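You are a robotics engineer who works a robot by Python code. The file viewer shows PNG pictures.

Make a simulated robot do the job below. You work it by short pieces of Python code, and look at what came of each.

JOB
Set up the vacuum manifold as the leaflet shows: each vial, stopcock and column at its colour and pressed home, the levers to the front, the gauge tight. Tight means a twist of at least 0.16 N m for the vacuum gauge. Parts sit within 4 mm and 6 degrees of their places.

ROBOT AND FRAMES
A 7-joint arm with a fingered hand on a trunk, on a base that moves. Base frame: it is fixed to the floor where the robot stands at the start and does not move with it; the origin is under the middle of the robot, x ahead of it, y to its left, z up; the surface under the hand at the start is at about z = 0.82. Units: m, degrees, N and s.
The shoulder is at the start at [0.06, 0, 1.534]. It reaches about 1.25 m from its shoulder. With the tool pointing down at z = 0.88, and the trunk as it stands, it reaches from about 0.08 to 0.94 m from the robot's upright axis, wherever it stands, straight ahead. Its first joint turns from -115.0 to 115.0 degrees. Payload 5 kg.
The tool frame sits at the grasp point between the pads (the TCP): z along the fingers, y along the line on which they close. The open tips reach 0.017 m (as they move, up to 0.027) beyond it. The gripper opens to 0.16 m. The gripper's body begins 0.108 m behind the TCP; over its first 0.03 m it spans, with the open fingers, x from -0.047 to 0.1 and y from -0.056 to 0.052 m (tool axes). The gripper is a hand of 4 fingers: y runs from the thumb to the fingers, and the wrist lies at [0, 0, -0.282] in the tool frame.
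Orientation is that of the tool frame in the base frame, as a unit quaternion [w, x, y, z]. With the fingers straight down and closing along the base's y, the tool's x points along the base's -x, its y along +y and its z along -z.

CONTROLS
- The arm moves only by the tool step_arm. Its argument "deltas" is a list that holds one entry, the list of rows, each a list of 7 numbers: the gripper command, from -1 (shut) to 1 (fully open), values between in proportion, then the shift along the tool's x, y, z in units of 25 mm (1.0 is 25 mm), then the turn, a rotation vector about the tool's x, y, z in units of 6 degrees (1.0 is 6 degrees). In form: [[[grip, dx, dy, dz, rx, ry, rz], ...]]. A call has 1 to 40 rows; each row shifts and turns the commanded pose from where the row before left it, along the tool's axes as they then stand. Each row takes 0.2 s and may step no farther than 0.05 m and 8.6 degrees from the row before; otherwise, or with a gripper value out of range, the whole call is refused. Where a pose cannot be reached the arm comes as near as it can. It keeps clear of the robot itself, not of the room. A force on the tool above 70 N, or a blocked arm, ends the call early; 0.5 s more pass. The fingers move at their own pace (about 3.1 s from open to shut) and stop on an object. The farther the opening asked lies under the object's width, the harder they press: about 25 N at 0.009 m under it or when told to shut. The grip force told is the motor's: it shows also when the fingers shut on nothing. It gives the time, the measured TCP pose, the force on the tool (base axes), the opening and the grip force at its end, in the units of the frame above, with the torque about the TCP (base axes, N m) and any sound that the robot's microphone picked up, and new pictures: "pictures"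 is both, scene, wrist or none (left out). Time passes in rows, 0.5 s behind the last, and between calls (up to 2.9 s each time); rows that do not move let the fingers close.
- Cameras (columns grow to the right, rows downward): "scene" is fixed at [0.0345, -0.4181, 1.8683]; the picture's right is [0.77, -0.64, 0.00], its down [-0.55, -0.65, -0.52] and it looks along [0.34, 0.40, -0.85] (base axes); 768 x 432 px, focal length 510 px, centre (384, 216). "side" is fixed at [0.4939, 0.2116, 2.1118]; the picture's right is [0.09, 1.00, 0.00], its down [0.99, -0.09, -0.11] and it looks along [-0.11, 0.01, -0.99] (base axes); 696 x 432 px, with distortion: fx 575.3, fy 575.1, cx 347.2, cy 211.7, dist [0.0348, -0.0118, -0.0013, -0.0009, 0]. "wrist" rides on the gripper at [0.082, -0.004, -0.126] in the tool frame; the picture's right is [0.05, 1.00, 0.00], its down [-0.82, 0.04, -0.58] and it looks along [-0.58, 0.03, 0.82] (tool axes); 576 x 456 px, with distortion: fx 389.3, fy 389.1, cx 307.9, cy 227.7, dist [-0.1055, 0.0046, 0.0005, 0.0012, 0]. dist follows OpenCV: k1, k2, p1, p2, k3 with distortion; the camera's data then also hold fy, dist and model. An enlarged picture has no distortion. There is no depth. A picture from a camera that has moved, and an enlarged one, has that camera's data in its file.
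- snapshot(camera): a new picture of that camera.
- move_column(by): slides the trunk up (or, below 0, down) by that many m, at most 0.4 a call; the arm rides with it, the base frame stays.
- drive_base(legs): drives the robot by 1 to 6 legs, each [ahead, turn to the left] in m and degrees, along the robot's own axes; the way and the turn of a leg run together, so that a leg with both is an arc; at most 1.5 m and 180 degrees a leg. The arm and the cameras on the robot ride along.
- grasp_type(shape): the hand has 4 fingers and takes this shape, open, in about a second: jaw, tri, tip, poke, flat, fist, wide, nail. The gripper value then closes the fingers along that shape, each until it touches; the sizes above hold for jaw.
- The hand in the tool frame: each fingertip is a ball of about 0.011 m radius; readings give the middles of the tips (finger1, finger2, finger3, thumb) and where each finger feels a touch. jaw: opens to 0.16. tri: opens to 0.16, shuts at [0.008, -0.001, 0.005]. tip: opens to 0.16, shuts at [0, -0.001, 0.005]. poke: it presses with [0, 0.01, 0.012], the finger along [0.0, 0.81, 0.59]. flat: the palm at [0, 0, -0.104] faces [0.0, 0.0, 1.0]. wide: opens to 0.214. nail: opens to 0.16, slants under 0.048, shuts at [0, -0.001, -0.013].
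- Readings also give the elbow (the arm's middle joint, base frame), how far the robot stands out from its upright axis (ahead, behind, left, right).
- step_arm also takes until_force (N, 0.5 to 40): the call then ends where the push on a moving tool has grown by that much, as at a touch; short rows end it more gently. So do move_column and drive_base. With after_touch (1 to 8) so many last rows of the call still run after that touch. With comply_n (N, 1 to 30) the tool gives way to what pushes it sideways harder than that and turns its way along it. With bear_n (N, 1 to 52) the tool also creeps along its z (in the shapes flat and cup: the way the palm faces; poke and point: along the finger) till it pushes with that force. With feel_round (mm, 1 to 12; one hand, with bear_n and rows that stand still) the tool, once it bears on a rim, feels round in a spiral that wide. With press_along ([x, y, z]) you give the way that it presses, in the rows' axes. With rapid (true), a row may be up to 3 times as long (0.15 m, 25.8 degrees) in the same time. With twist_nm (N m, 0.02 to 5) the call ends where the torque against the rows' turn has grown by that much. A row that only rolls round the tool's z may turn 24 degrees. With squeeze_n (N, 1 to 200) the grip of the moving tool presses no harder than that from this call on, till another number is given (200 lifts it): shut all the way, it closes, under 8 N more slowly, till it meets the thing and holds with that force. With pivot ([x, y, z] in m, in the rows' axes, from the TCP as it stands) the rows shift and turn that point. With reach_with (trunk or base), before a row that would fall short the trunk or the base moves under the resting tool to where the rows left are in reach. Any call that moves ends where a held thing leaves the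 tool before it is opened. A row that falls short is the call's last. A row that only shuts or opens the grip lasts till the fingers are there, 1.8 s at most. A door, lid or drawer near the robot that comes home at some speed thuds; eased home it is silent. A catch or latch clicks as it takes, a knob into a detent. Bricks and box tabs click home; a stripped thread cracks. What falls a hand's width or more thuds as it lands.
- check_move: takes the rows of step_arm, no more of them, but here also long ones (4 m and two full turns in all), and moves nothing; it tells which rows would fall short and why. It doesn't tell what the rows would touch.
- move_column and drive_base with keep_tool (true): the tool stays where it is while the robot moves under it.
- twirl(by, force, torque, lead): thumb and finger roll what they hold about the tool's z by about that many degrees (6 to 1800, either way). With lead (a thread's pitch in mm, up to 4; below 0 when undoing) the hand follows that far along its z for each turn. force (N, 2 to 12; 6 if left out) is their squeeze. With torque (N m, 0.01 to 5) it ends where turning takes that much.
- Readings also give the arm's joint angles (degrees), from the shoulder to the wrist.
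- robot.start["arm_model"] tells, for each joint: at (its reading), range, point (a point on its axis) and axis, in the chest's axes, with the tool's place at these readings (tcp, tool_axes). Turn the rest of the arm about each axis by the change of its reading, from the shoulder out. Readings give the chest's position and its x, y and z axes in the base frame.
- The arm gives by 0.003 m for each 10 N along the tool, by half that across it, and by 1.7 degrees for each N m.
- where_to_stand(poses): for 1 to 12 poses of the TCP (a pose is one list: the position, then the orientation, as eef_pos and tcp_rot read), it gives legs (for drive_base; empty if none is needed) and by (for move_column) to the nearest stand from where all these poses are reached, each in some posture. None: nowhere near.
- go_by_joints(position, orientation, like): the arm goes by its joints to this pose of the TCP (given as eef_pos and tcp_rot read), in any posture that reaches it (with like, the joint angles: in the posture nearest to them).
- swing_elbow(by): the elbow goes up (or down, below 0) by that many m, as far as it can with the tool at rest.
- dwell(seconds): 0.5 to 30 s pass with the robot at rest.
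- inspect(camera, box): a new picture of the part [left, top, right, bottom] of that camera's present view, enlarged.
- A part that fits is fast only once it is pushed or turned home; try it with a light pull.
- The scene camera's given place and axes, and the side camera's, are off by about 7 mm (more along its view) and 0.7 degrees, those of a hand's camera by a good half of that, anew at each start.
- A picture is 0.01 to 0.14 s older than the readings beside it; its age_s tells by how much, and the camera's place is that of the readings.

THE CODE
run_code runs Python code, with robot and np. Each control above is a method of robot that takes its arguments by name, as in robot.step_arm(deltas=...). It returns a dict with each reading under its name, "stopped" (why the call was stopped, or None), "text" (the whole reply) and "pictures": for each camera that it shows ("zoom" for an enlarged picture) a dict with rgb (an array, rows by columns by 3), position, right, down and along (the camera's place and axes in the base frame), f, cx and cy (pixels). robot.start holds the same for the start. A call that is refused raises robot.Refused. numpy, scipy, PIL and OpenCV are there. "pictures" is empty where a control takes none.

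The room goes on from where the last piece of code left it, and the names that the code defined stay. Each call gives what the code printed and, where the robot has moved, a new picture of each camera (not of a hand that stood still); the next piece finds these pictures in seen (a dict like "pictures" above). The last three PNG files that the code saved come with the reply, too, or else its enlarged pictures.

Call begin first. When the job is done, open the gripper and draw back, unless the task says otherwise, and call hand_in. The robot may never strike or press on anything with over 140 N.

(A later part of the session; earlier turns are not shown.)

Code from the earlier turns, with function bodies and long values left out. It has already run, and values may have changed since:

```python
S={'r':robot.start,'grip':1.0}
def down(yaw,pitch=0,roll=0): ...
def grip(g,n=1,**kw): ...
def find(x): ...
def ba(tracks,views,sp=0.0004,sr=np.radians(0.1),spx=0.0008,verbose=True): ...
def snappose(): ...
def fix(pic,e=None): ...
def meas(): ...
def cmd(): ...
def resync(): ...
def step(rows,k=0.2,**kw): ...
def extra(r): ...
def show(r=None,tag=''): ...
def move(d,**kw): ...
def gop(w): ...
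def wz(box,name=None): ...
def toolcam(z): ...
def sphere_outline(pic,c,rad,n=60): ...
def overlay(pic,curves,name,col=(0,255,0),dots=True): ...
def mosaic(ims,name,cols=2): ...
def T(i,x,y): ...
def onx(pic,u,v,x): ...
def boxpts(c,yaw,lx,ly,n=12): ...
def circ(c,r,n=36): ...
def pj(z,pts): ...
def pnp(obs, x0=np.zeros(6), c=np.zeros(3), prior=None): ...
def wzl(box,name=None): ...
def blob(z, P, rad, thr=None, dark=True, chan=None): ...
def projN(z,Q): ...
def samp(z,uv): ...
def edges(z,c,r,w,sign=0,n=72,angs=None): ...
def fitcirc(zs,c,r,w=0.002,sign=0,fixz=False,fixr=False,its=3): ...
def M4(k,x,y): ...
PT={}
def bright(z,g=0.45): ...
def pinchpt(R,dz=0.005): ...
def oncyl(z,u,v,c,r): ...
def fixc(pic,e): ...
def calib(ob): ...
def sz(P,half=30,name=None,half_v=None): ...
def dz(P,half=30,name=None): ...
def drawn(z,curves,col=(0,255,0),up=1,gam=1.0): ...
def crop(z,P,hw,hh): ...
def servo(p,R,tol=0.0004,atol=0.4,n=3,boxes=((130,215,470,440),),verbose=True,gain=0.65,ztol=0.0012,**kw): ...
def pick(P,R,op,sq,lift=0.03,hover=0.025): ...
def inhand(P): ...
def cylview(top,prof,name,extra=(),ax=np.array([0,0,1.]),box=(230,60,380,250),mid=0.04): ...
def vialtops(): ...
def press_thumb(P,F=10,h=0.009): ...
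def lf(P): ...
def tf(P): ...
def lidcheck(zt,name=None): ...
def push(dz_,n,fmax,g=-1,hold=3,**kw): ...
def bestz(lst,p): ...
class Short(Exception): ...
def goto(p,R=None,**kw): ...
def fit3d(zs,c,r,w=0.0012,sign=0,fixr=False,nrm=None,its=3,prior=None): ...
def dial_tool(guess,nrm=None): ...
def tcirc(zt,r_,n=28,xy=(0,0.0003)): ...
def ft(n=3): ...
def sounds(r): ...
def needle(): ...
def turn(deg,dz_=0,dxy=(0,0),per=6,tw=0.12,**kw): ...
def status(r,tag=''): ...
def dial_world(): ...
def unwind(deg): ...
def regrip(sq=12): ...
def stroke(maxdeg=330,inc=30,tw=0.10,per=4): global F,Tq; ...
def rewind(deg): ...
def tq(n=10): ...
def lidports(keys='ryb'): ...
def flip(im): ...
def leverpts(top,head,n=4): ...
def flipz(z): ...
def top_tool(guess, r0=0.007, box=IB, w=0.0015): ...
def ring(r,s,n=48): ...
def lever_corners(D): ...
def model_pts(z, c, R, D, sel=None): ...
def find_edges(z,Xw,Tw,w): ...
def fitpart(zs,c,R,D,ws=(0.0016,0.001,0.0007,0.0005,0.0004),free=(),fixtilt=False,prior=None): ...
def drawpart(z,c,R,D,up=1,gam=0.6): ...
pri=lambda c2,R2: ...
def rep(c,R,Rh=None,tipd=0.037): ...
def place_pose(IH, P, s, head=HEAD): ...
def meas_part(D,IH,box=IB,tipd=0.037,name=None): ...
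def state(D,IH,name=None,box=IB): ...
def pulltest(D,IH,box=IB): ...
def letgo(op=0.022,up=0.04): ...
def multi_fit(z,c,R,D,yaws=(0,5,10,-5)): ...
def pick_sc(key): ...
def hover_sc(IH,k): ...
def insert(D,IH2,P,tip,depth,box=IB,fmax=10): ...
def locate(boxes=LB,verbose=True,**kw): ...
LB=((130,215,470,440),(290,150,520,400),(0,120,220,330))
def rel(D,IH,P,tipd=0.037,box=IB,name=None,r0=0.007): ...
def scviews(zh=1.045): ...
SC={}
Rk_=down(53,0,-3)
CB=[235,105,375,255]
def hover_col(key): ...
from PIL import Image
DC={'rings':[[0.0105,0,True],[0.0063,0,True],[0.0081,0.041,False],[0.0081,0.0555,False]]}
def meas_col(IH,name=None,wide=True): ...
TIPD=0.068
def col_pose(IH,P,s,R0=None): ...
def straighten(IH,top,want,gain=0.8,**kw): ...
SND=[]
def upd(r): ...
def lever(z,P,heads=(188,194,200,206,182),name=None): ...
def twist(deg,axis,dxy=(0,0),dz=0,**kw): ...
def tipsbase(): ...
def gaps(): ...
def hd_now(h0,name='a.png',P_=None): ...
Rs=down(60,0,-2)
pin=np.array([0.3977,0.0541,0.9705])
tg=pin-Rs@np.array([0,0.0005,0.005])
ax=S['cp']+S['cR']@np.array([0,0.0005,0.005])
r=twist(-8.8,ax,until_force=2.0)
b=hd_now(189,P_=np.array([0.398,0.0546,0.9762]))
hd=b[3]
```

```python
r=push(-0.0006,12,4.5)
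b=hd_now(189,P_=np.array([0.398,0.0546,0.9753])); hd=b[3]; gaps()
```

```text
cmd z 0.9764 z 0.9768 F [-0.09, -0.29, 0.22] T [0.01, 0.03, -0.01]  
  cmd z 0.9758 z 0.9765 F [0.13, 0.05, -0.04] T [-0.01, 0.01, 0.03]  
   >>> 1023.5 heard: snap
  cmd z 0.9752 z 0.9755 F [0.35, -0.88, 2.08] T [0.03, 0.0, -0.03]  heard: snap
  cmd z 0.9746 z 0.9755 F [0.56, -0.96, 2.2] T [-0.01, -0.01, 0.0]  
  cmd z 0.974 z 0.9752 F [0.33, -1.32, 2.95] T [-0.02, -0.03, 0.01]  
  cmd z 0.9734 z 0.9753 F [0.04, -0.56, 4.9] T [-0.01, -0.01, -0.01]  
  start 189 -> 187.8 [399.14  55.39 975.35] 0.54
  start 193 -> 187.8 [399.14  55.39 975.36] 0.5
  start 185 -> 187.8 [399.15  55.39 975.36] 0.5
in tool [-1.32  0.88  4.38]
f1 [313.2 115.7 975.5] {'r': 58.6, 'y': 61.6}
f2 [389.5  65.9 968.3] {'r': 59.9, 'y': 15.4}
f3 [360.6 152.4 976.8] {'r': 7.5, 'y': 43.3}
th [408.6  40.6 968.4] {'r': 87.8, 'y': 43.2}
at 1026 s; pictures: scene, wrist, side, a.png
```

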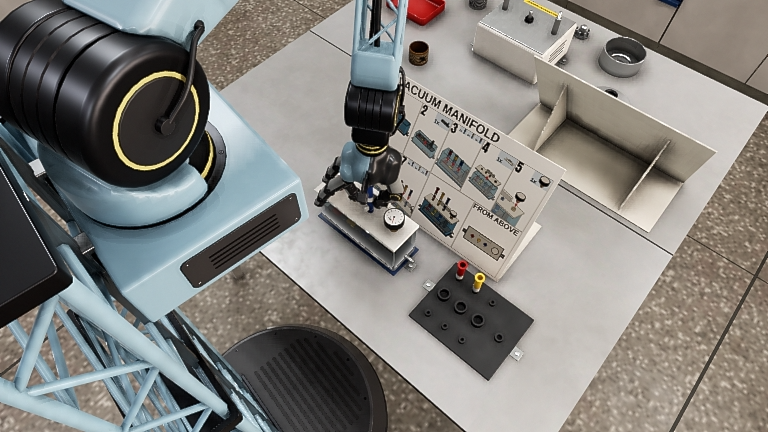

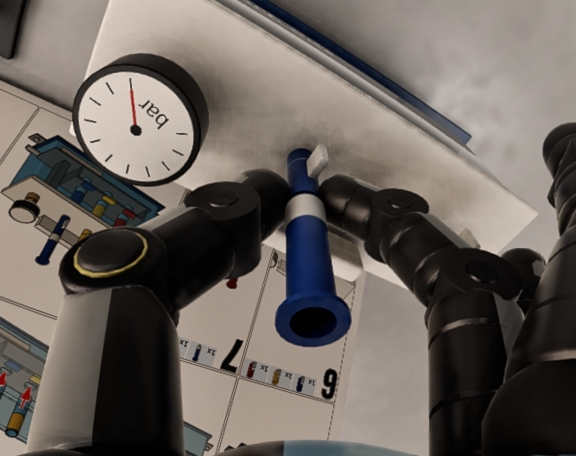

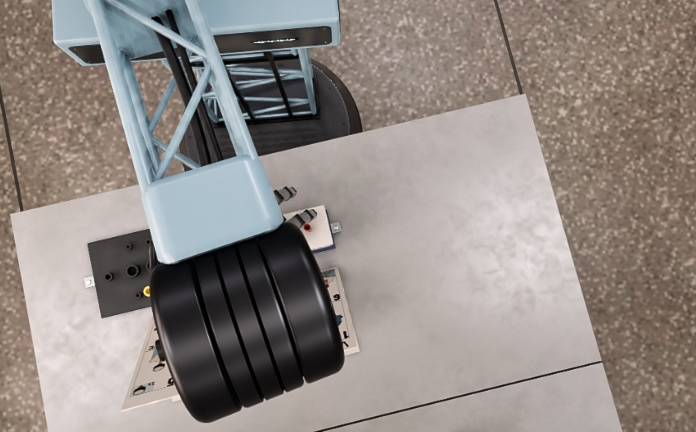

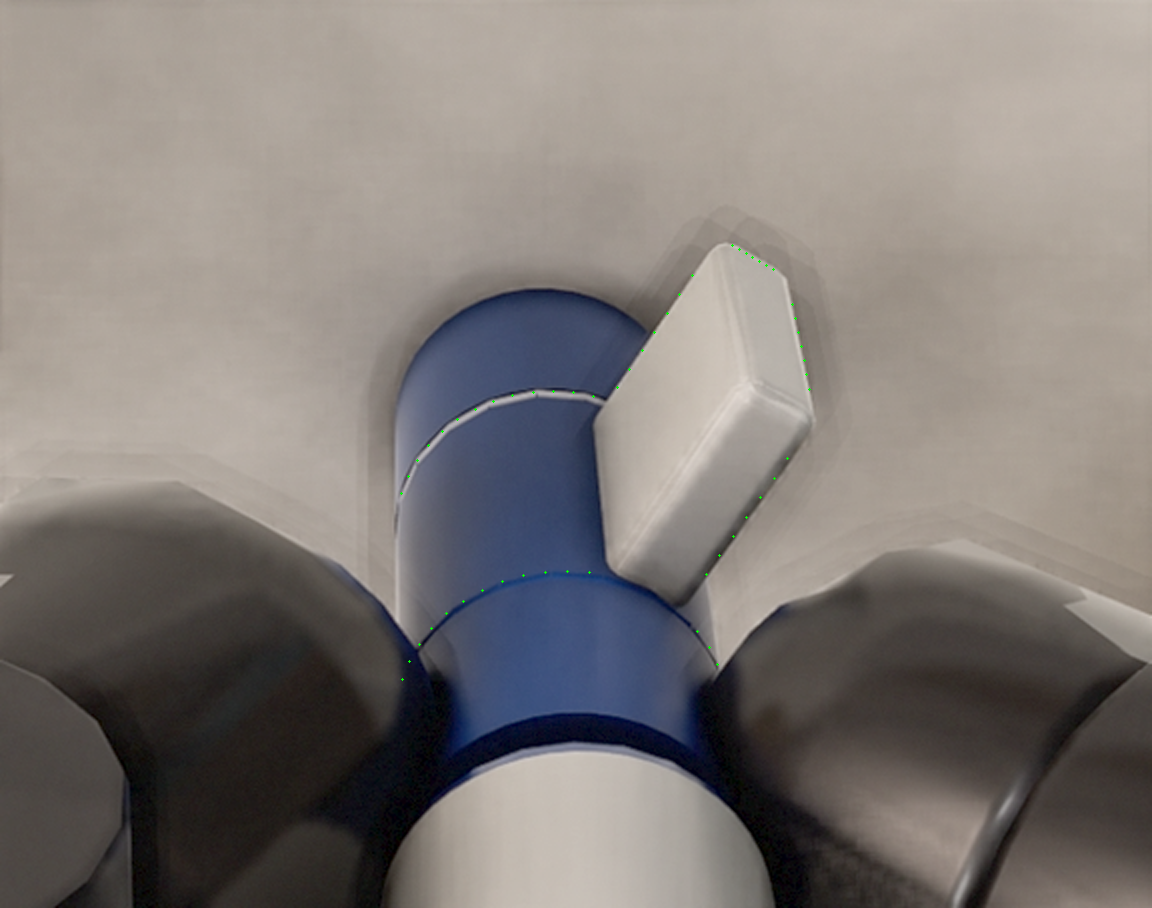

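```python
r=push(0.0006,3,-2.5)
r=grip(gop(0.022),3); show(r)
ax=S['cp']+S['cR']@np.array([0,0.0005,0.005])
r=move([0,0,0.006],step_=0.002,until_force=2,settle=1)
r=twist(10,ax,until_force=2)
r=grip(gop(0.034),2)
r=move([0,0,0.085],step_=0.005,until_force=2,settle=2)
print(SND)
locate(boxes=LB)
z=wz([200,40,420,215],'a.png'); zs=sz(SC['y']+[0,0,0.01],36,'c.png')
```

```text
cmd z 0.974 z 0.9754 F [0.12, -0.48, 4.08] T [0.02, 0.0, 0.03]  
  cmd z 0.9746 z 0.9753 F [-0.01, -0.65, 2.11] T [0.0, -0.01, -0.03]  
 t 1030.1 p [0.3991, 0.0547, 0.9745] ypr [37.2  0.1  2.1] err [ 0.9  1.  -0.1] F [-0.04, -0.33, 0.47] T [0.03, 0.0, 0.0] op 0.0228 ff 0.0 stop None 
 t 1031.1 p [0.3969, 0.0532, 0.9815] ypr [37.1 -0.1  2.1] err [-1.3 -0.5  0.9] F [-0.2, 0.2, -0.5] T [0.02, 0.03, 0.0] op 0.0228 ff 0.0 stop None 
 t 1033.9 p [0.3982, 0.0536, 0.9807] ypr [47.2 -0.1  2.2] err [ 0.1 -0.  -0.1] F [-0.12, 0.06, 0.11] T [0.01, 0.02, 0.0] op 0.0228 ff 0.0 stop None 
 t 1038.9 p [0.3989, 0.055, 1.0655] ypr [47.   0.1  2.2] err [ 0.8  1.4 -0.2] F [-0.67, 0.08, -0.07] T [0.03, -0.01, 0.03] op 0.0334 ff 0.1 stop None 
[(976.6, 'heard: snap'), (991.7, 'heard: pop'), (1023.5, 'heard: snap')]
locate n 79 inl 67 med 0.43 drot [ 0.01 -0.09 -0.01] tcp [0.3987 0.0545 1.066 ] vs cmd [0.5 0.6 0.3]
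at 1039 s; pictures: scene, wrist, side, a.png, c.png
```

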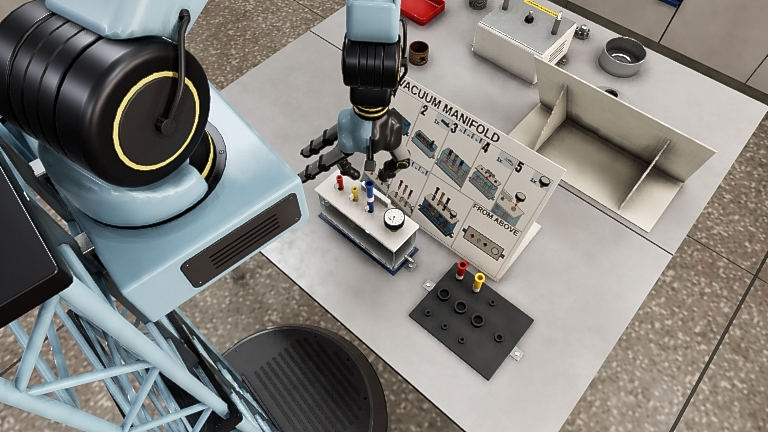

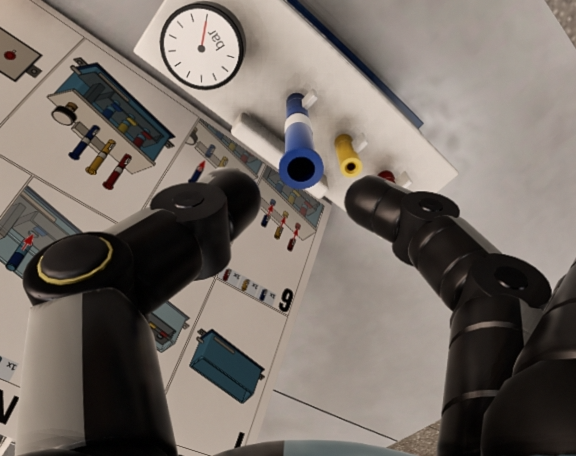

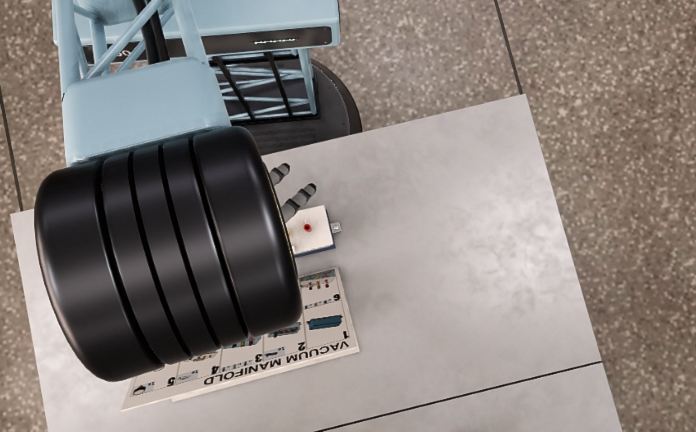

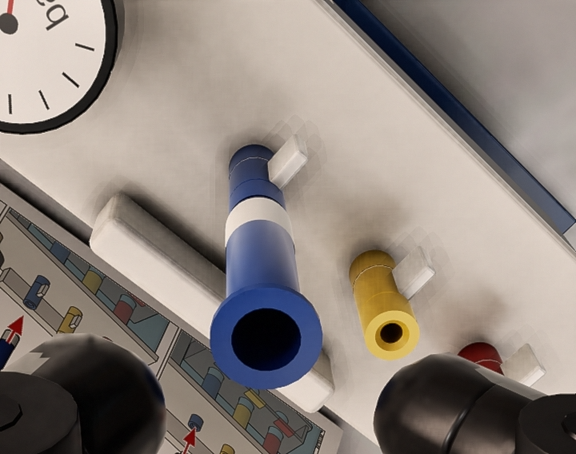

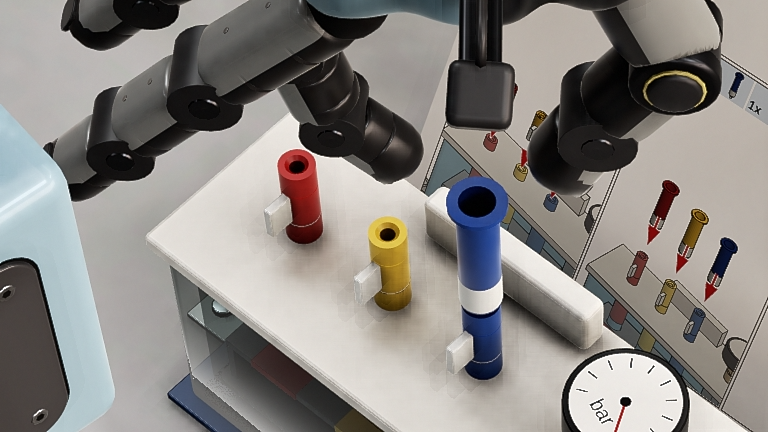

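```python
import linecache
keys=[k for k in linecache.cache if k.startswith('code')]
print(len(keys), push.__code__.co_filename, sounds.__code__.co_filename, extra.__code__.co_filename, show.__code__.co_filename)
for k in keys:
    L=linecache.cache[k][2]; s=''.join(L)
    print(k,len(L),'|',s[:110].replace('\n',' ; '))
```

```text
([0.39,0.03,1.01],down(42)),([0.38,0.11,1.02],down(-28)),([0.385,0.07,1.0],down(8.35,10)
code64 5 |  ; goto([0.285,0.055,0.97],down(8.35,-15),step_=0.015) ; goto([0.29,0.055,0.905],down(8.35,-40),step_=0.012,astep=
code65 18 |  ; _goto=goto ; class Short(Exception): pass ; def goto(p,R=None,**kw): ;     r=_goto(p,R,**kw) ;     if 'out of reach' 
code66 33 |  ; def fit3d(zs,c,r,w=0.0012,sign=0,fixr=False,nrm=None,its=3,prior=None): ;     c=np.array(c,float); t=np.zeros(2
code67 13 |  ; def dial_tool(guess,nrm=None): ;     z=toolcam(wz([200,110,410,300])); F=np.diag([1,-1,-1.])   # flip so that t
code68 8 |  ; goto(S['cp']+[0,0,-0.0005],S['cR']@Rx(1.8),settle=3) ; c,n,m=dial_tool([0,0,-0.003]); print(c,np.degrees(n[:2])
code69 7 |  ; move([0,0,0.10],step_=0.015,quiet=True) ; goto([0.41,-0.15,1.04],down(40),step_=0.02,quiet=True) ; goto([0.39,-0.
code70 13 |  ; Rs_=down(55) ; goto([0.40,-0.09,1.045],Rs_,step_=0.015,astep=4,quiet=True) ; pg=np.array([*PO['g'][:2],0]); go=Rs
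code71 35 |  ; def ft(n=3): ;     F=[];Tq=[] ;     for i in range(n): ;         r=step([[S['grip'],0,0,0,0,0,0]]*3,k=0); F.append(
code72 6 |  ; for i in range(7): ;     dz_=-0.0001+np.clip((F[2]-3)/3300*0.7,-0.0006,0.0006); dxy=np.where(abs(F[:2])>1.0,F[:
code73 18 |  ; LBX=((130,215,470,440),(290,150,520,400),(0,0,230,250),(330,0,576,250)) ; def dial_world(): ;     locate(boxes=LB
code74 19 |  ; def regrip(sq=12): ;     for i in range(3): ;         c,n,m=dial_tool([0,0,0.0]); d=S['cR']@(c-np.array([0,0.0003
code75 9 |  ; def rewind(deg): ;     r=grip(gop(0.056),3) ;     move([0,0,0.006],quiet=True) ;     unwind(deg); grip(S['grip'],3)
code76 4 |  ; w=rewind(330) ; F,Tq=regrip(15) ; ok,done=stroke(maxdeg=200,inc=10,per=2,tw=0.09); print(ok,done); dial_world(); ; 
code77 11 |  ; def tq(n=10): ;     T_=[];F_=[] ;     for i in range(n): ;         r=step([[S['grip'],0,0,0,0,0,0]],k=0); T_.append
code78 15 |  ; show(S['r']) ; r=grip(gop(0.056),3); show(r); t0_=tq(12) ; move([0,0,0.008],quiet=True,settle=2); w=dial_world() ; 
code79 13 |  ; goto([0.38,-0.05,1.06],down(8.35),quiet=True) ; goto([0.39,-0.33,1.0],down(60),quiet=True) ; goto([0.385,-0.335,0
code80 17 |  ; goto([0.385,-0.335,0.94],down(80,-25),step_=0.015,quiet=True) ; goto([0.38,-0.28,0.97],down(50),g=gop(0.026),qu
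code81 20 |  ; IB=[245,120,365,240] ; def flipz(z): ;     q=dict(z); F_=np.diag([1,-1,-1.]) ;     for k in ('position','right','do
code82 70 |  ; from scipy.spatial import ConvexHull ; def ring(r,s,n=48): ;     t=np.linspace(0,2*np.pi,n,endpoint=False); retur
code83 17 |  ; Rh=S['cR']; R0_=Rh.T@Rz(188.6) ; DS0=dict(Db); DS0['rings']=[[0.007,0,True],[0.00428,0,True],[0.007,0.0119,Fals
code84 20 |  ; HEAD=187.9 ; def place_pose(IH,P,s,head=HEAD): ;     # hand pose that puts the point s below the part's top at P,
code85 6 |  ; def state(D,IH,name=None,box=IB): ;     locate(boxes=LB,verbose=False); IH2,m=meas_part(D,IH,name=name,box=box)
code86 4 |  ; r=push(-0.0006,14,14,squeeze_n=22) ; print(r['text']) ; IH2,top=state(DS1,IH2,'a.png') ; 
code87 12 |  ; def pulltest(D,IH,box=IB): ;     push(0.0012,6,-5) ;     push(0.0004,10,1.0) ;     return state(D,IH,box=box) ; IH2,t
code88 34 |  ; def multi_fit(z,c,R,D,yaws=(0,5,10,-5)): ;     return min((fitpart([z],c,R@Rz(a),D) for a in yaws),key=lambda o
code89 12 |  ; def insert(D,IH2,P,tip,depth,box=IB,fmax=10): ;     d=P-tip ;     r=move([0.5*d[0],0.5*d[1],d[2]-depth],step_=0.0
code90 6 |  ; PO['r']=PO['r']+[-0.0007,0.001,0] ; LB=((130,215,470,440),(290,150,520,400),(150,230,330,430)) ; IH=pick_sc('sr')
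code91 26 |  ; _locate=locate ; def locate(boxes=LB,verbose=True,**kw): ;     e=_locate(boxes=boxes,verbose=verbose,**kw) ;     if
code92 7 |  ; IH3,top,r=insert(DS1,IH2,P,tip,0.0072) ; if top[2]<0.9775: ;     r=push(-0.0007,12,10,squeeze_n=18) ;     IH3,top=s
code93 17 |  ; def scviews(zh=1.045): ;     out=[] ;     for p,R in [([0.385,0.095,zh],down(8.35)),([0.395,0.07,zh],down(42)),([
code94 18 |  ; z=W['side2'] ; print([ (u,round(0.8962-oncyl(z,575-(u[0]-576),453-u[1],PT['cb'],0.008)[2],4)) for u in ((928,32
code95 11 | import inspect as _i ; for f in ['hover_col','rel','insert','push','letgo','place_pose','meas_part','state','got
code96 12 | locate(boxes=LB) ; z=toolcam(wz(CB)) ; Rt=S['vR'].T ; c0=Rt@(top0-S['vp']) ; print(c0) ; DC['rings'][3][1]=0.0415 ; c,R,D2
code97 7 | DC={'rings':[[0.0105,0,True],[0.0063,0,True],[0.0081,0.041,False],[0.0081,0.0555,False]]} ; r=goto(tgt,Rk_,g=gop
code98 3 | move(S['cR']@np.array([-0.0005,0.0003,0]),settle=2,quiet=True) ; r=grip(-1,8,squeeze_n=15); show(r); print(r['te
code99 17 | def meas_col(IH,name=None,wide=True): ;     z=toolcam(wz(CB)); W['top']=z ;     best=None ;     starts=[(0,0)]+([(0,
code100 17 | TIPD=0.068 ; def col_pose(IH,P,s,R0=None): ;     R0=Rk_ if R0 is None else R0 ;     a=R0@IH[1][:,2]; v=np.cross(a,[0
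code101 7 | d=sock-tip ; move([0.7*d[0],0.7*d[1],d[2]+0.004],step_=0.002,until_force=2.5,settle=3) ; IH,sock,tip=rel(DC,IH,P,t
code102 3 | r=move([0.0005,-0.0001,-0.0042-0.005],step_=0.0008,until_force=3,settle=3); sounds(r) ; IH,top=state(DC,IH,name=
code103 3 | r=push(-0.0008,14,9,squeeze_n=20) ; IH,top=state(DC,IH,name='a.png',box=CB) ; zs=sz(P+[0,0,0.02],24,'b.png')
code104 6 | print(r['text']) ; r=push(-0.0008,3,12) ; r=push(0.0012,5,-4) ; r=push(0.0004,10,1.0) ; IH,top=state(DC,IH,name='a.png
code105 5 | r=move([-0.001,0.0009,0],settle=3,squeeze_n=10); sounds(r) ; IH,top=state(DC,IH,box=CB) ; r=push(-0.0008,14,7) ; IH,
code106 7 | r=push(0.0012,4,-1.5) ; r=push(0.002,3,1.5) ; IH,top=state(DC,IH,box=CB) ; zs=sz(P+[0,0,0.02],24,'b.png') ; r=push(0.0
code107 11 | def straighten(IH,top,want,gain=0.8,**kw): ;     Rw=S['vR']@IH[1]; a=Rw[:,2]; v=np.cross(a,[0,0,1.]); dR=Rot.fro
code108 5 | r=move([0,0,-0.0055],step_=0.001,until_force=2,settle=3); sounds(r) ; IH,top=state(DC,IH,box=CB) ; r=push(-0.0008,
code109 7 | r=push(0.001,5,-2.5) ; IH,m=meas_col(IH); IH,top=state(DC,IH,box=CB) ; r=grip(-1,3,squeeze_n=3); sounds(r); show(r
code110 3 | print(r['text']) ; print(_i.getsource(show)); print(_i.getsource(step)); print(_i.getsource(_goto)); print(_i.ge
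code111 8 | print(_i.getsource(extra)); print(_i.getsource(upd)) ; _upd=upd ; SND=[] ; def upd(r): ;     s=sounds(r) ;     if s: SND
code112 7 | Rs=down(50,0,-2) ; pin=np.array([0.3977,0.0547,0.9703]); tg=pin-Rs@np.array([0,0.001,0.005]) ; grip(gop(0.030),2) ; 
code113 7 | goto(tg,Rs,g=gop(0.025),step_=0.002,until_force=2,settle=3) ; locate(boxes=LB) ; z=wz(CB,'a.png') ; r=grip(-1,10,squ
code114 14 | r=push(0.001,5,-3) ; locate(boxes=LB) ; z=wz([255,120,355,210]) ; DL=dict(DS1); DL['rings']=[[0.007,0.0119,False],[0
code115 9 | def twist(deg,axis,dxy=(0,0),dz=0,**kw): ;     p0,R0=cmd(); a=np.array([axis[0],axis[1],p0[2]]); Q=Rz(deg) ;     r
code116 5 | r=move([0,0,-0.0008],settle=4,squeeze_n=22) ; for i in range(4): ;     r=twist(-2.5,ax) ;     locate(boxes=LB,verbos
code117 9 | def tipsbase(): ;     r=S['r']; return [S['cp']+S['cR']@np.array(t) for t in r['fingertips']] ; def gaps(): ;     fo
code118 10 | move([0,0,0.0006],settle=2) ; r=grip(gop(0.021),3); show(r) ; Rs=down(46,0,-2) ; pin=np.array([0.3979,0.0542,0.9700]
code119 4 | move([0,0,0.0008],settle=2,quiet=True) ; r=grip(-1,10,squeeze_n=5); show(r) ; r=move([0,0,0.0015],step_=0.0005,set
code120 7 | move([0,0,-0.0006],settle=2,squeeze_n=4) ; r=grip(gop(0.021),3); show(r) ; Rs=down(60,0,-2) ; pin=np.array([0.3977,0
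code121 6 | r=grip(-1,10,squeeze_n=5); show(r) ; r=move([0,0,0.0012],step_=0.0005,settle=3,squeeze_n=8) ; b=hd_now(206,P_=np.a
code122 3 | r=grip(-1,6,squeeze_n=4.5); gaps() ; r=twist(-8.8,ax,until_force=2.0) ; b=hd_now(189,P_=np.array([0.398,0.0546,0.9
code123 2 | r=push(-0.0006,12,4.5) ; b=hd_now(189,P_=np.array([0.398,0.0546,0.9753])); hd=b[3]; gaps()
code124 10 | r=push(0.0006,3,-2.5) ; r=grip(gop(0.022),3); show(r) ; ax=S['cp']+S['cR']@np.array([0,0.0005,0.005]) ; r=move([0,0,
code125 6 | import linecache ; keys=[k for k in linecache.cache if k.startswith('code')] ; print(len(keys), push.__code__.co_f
at 1039 s; pictures: none, as the robot has not moved
```

```python
print(push.__code__.co_filename, sounds.__code__.co_filename, extra.__code__.co_filename)
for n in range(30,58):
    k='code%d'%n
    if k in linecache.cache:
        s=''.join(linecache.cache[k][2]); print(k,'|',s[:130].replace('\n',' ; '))
```

```text
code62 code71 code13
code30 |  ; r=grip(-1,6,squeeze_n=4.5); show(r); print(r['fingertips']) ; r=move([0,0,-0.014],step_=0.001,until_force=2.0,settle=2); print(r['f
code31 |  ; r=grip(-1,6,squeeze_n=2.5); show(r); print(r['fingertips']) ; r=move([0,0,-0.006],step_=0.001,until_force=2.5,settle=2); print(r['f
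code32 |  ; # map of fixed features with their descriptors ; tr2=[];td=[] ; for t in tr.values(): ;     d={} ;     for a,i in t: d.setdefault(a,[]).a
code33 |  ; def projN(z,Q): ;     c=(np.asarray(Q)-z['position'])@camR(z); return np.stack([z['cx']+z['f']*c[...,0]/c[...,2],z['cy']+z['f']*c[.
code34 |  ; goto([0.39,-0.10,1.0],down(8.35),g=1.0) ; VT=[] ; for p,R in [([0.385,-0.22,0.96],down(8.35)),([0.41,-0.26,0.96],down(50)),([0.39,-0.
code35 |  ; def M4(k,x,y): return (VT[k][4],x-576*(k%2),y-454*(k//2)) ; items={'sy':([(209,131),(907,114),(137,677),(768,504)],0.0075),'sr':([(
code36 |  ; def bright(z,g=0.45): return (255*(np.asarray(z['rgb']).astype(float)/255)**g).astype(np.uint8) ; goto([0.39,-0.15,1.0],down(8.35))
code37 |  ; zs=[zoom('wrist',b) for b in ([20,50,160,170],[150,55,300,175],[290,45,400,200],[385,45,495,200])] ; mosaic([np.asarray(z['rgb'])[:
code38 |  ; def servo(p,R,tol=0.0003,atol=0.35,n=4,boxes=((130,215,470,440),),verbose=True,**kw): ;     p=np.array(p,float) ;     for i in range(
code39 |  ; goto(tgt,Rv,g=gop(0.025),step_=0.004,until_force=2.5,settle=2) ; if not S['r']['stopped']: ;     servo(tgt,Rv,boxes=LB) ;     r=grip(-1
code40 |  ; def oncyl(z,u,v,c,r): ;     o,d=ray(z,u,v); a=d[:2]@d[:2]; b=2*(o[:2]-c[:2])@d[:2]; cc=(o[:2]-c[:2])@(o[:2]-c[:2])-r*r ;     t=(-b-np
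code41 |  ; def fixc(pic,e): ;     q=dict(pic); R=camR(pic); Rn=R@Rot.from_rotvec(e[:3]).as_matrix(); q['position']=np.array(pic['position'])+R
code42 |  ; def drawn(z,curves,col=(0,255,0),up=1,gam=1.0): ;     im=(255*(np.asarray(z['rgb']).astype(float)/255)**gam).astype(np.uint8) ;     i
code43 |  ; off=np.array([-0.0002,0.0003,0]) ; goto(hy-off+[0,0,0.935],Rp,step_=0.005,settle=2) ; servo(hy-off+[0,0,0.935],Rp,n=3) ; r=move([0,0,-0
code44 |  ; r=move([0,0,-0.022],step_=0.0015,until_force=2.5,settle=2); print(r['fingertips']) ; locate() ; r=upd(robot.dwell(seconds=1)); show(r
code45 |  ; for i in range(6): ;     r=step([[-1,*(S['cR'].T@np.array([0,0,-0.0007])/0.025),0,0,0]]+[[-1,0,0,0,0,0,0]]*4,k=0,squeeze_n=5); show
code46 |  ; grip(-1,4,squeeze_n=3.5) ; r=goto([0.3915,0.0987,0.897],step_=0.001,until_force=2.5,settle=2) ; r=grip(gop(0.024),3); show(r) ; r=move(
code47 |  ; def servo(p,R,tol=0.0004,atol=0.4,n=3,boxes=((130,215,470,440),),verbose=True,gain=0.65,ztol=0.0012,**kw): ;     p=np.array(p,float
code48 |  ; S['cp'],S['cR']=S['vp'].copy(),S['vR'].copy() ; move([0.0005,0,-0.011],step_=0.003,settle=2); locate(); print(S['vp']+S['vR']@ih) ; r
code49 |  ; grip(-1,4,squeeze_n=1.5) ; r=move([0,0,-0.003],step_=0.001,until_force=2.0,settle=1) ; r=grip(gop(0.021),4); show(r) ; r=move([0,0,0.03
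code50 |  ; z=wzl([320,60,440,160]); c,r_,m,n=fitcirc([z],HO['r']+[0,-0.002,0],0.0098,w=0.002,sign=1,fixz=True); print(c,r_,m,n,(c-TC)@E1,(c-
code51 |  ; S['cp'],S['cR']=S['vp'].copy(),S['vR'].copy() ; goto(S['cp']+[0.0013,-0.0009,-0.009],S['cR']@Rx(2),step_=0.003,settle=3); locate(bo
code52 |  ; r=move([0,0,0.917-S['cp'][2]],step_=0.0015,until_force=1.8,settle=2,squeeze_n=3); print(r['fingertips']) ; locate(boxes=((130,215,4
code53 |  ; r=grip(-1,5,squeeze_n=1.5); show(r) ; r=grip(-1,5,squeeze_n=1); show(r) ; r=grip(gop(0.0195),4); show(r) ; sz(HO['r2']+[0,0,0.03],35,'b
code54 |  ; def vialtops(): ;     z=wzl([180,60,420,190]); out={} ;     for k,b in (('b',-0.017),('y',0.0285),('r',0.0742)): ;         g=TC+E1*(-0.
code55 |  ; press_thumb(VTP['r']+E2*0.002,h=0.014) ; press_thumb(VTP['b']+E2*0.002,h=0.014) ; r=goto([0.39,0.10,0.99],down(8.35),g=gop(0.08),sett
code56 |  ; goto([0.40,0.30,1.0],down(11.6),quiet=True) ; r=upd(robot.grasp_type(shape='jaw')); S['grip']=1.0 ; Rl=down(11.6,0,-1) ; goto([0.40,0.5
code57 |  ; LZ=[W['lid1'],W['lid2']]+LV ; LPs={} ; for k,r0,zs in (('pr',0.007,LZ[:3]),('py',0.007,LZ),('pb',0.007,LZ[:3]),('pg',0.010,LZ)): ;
at 1039 s; pictures: none, as the robot has not moved
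```

```python
def hover_col2(key):
    top0=PT[key].copy(); tgt=top0-[0,0,0.014]-Rk_@np.array([0,0.0013,0.005])
    goto([S['cp'][0],S['cp'][1],max(S['cp'][2],1.10)],quiet=True)
    goto([0.42,-0.12,1.10],Rk_,g=gop(0.034),quiet=True)
    goto([tgt[0]-0.015,tgt[1],1.03],Rk_,quiet=True)
    goto(tgt+[0,0,0.06],Rk_,quiet=True)
    goto(tgt+[0,0,0.032],Rk_,g=gop(0.031),step_=0.01,settle=3,quiet=True)
    servo(tgt+[0,0,0.032],Rk_,boxes=LB,n=1)
    locate(boxes=LB); z=toolcam(wz(CB)); Rt=S['vR'].T
    c,R,_,m=fitpart([z],Rt@(top0-S['vp']),Rt,DC,fixtilt=True); print('col in tool',np.round(c*1000,2),round(m,2),S['vp']+S['vR']@c)
    Image.fromarray(drawpart(z,c,R,DC,up=2)).save('a.png')
    return top0,tgt
top0,tgt=hover_col2('cy')
```

```text
servo [-0.32 -1.02 -0.99] [ 0.05 -0.12 -0.1 ]
  servo [ 0.29 -0.24 -0.85] [ 0.05 -0.1  -0.08]
locate n 100 inl 70 med 0.62 drot [ 0.03 -0.    0.04] tcp [ 0.4832 -0.2025  0.92  ] vs cmd [0. 0. 0.]
col in tool [-0.45  0.2  24.36] 0.78 [ 0.4823 -0.2013  0.8957]
at 1047 s; pictures: scene, wrist, side, a.png
```

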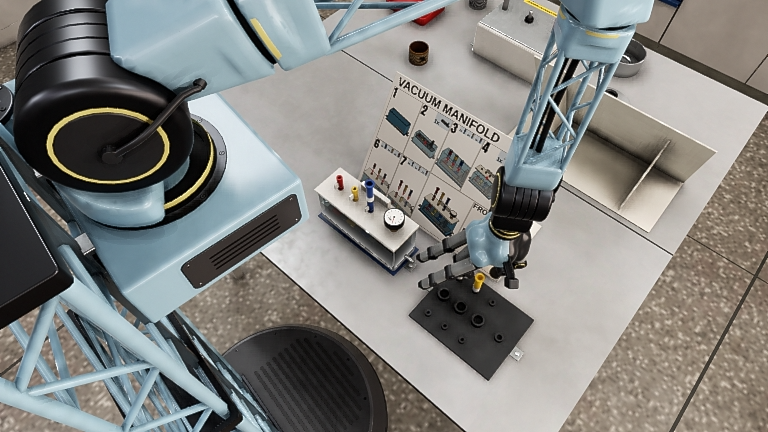

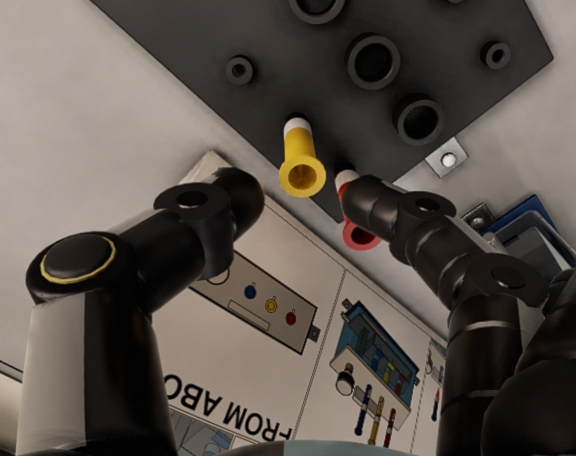

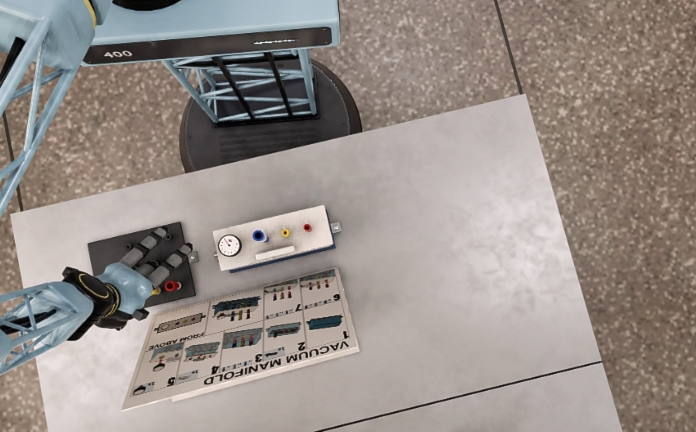

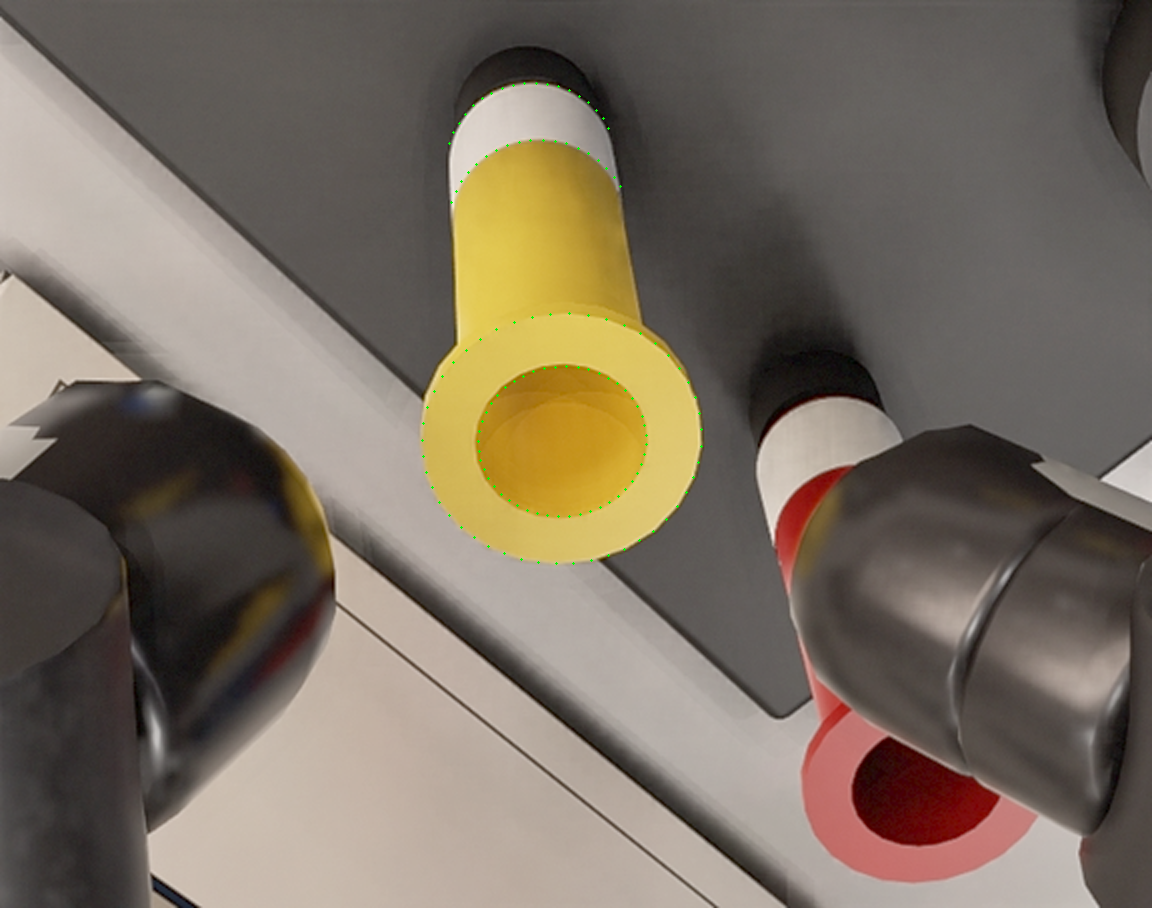

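```python
def take_col(top0,tgt):
    r=goto(tgt,Rk_,g=gop(0.028),step_=0.004,until_force=2.5,settle=3)
    if r['stopped']: raise Short('touch')
    locate(boxes=LB); z=toolcam(wz(CB)); Rt=S['vR'].T
    c,R,_,m=fitpart([z],Rt@(top0-S['vp']),Rt,DC,fixtilt=True); print('col in tool',np.round(c*1000,2),round(m,2))
    r=grip(-1,8,squeeze_n=14); show(r)
    IH,m=meas_col((c,R)); rep(*IH,tipd=TIPD); print(m)
    r=move([0,0,0.016],step_=0.002,until_force=4,settle=2)
    r=move([0,0,0.04],step_=0.008,settle=3)
    IH,m=meas_col(IH,'a.png'); rep(*IH,tipd=TIPD); print(m)
    return IH
IH=take_col(top0,tgt)
```

```text
t 1049.1 p [0.4832, -0.2025, 0.8861] ypr [53.   0.1  3.1] err [-0.3  0.3 -1.1] F [0.02, 0.18, -0.01] T [0.02, 0.0, 0.02] op 0.0292 ff 0.1 stop None 
locate n 47 inl 32 med 0.63 drot [-0.01 -0.01  0.01] tcp [ 0.4837 -0.2027  0.8874] vs cmd [0.3 0.  0.5]
col in tool [ 0.12  2.31 -8.68] 0.76
 t 1051.9 p [0.4831, -0.2025, 0.8861] ypr [53.   0.1  3.1] err [-0.3  0.2 -0.9] F [-0.17, 0.1, 0.02] T [0.04, -0.01, -0.01] op 0.0128 ff 13.9 stop None touch: [-, [0.0011, 0.0067, 0.0046], -, [-0.0003, -0.0082, 0.0039]]
top(tool) [ 0.36  0.29 -9.95] tip(tool) [-0.06 -1.83 58.02] lean deg(base) [ 0.79 -1.01] heading 359.9
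0.7298949233721714
 t 1054.1 p [0.4821, -0.2024, 0.903] ypr [53.   0.1  3.1] err [-1.3  0.3  0. ] F [-0.01, -0.27, 0.2] T [-0.01, -0.03, 0.0] op 0.0129 ff 13.9 stop None touch: [-, [0.0008, 0.0078, 0.0048], -, [-0.0005, -0.0075, 0.0042]]
 t 1055.8 p [0.483, -0.2022, 0.9431] ypr [53.   0.1  3. ] err [-0.2  0.5  0.1] F [-0.12, -0.42, 0.05] T [0.01, 0.0, -0.01] op 0.0129 ff 14.4 stop None touch: [-, [0.0005, 0.0066, 0.0051], -, [0.0001, -0.0081, 0.0032]]
top(tool) [ 0.28  0.44 -9.79] tip(tool) [-0.12 -2.38 58.15] lean deg(base) [ 0.34 -0.63] heading 359.9
0.7870219758974173
at 1056 s; pictures: scene, wrist, side, a.png
```

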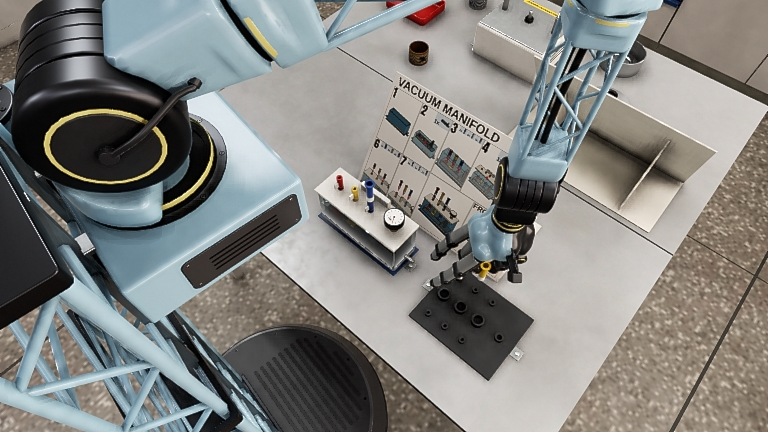

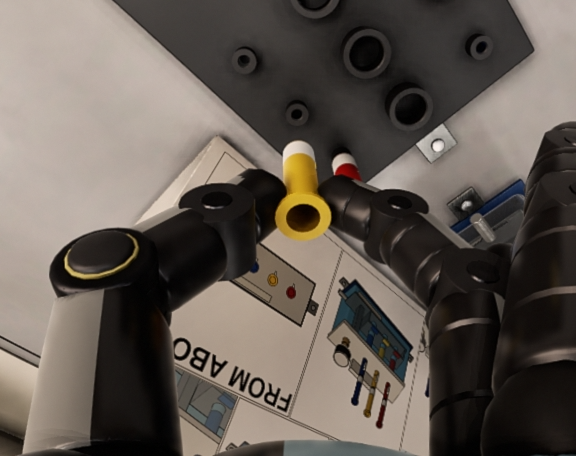

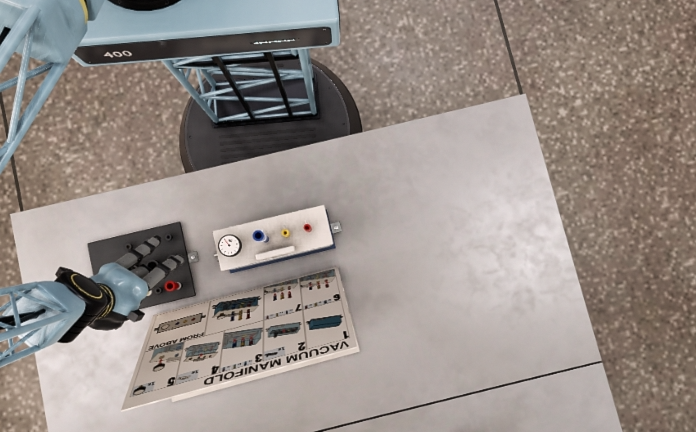

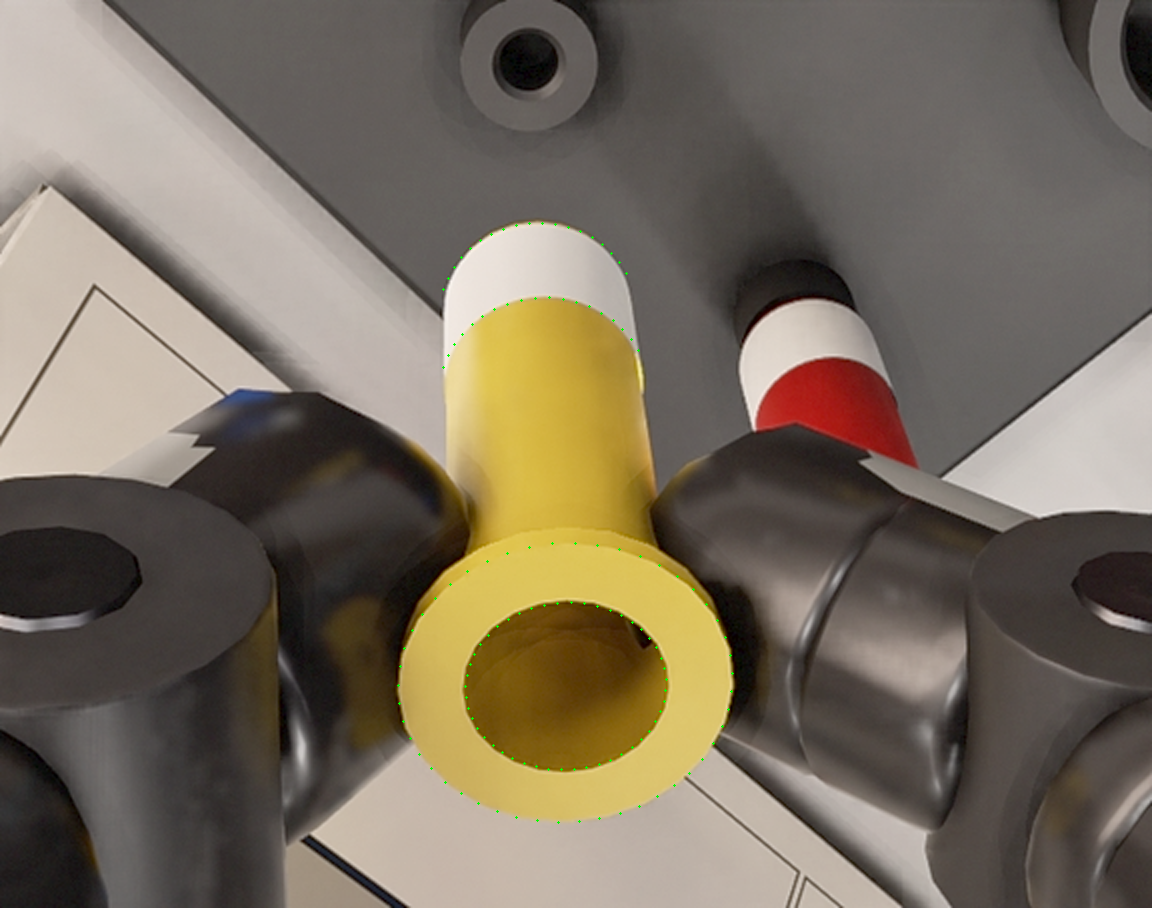

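```python
def carry_col(IH,k,yaw=60):
    P=SC[k].copy(); R0=down(yaw,0,-3)
    p,Rh=col_pose(IH,P+[0,0,0.015],TIPD,R0=R0); print(p)
    goto([S['cp'][0]-0.012,S['cp'][1],1.03],quiet=True)
    goto([0.42,-0.13,1.125],Rh,quiet=True)
    goto([p[0],p[1],1.125],Rh,quiet=True)
    goto(p+[0,0,0.03],Rh,step_=0.01,quiet=True,until_force=3)
    goto(p,Rh,step_=0.005,settle=3,until_force=3)
    locate(boxes=LB)
    IH,m=meas_col(IH,wide=False); rep(*IH,tipd=TIPD)
    IH,sock,tip=rel(DC,IH,P,tipd=TIPD,box=CB)
    d=sock-tip
    move([0.7*d[0],0.7*d[1],d[2]+0.004],step_=0.002,until_force=2.5,settle=3)
    IH,sock,tip=rel(DC,IH,P,tipd=TIPD,box=CB,name='a.png')
    sz(P+[0,0,0.02],26,'b.png')
    return P,IH,sock,tip
P,IH,sock,tip=carry_col(IH,'y')
```

```text
[0.3913 0.0994 1.0485]
 t 1065.4 p [0.3914, 0.0985, 1.0475] ypr [60.2  0.3  2.3] err [ 0.1 -0.9 -1. ] F [-0.05, 0.11, -0.41] T [0.0, -0.02, 0.02] op 0.0129 ff 14.1 stop None touch: [-, [0.0011, 0.0069, 0.0054], -, [0.0001, -0.0086, 0.0037]]
locate n 47 inl 38 med 0.38 drot [-0.02 -0.05  0.01] tcp [0.3916 0.0985 1.0481] vs cmd [ 0.3 -0.7 -0.2]
top(tool) [ 0.12  0.5  -9.65] tip(tool) [-0.25 -2.66 58.28] lean deg(base) [-0.25  0.17] heading 6.9
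locate n 49 inl 40 med 0.41 drot [-0.01 -0.05  0.01] tcp [0.3916 0.0985 1.0481] vs cmd [ 0.3 -0.7 -0.2]
socket [391.49  98.77 975.31] 0.054 51 tip-socket [ 0.68 -0.58 14.55] lean [-0.6  0.3] heading 7.0 0.77
 t 1067.4 p [0.3909, 0.0977, 1.0373] ypr [60.2  0.3  2.3] err [ 0.1 -1.9 -0.5] F [0.55, 0.24, -0.4] T [-0.03, 0.0, -0.01] op 0.0129 ff 14.1 stop None touch: [-, [0.001, 0.0069, 0.0043], -, [0.0003, -0.0079, 0.0037]]
locate n 45 inl 37 med 0.4 drot [ 0.06 -0.02 -0.12] tcp [0.3913 0.0982 1.0377] vs cmd [ 0.5 -1.   0.1]
socket [391.52  98.8  975.31] 0.051 53 tip-socket [ 0.34 -0.91  4.14] lean [-0.6  0.3] heading 7.0 0.75
at 1067 s; pictures: scene, wrist, side, a.png, b.png
```

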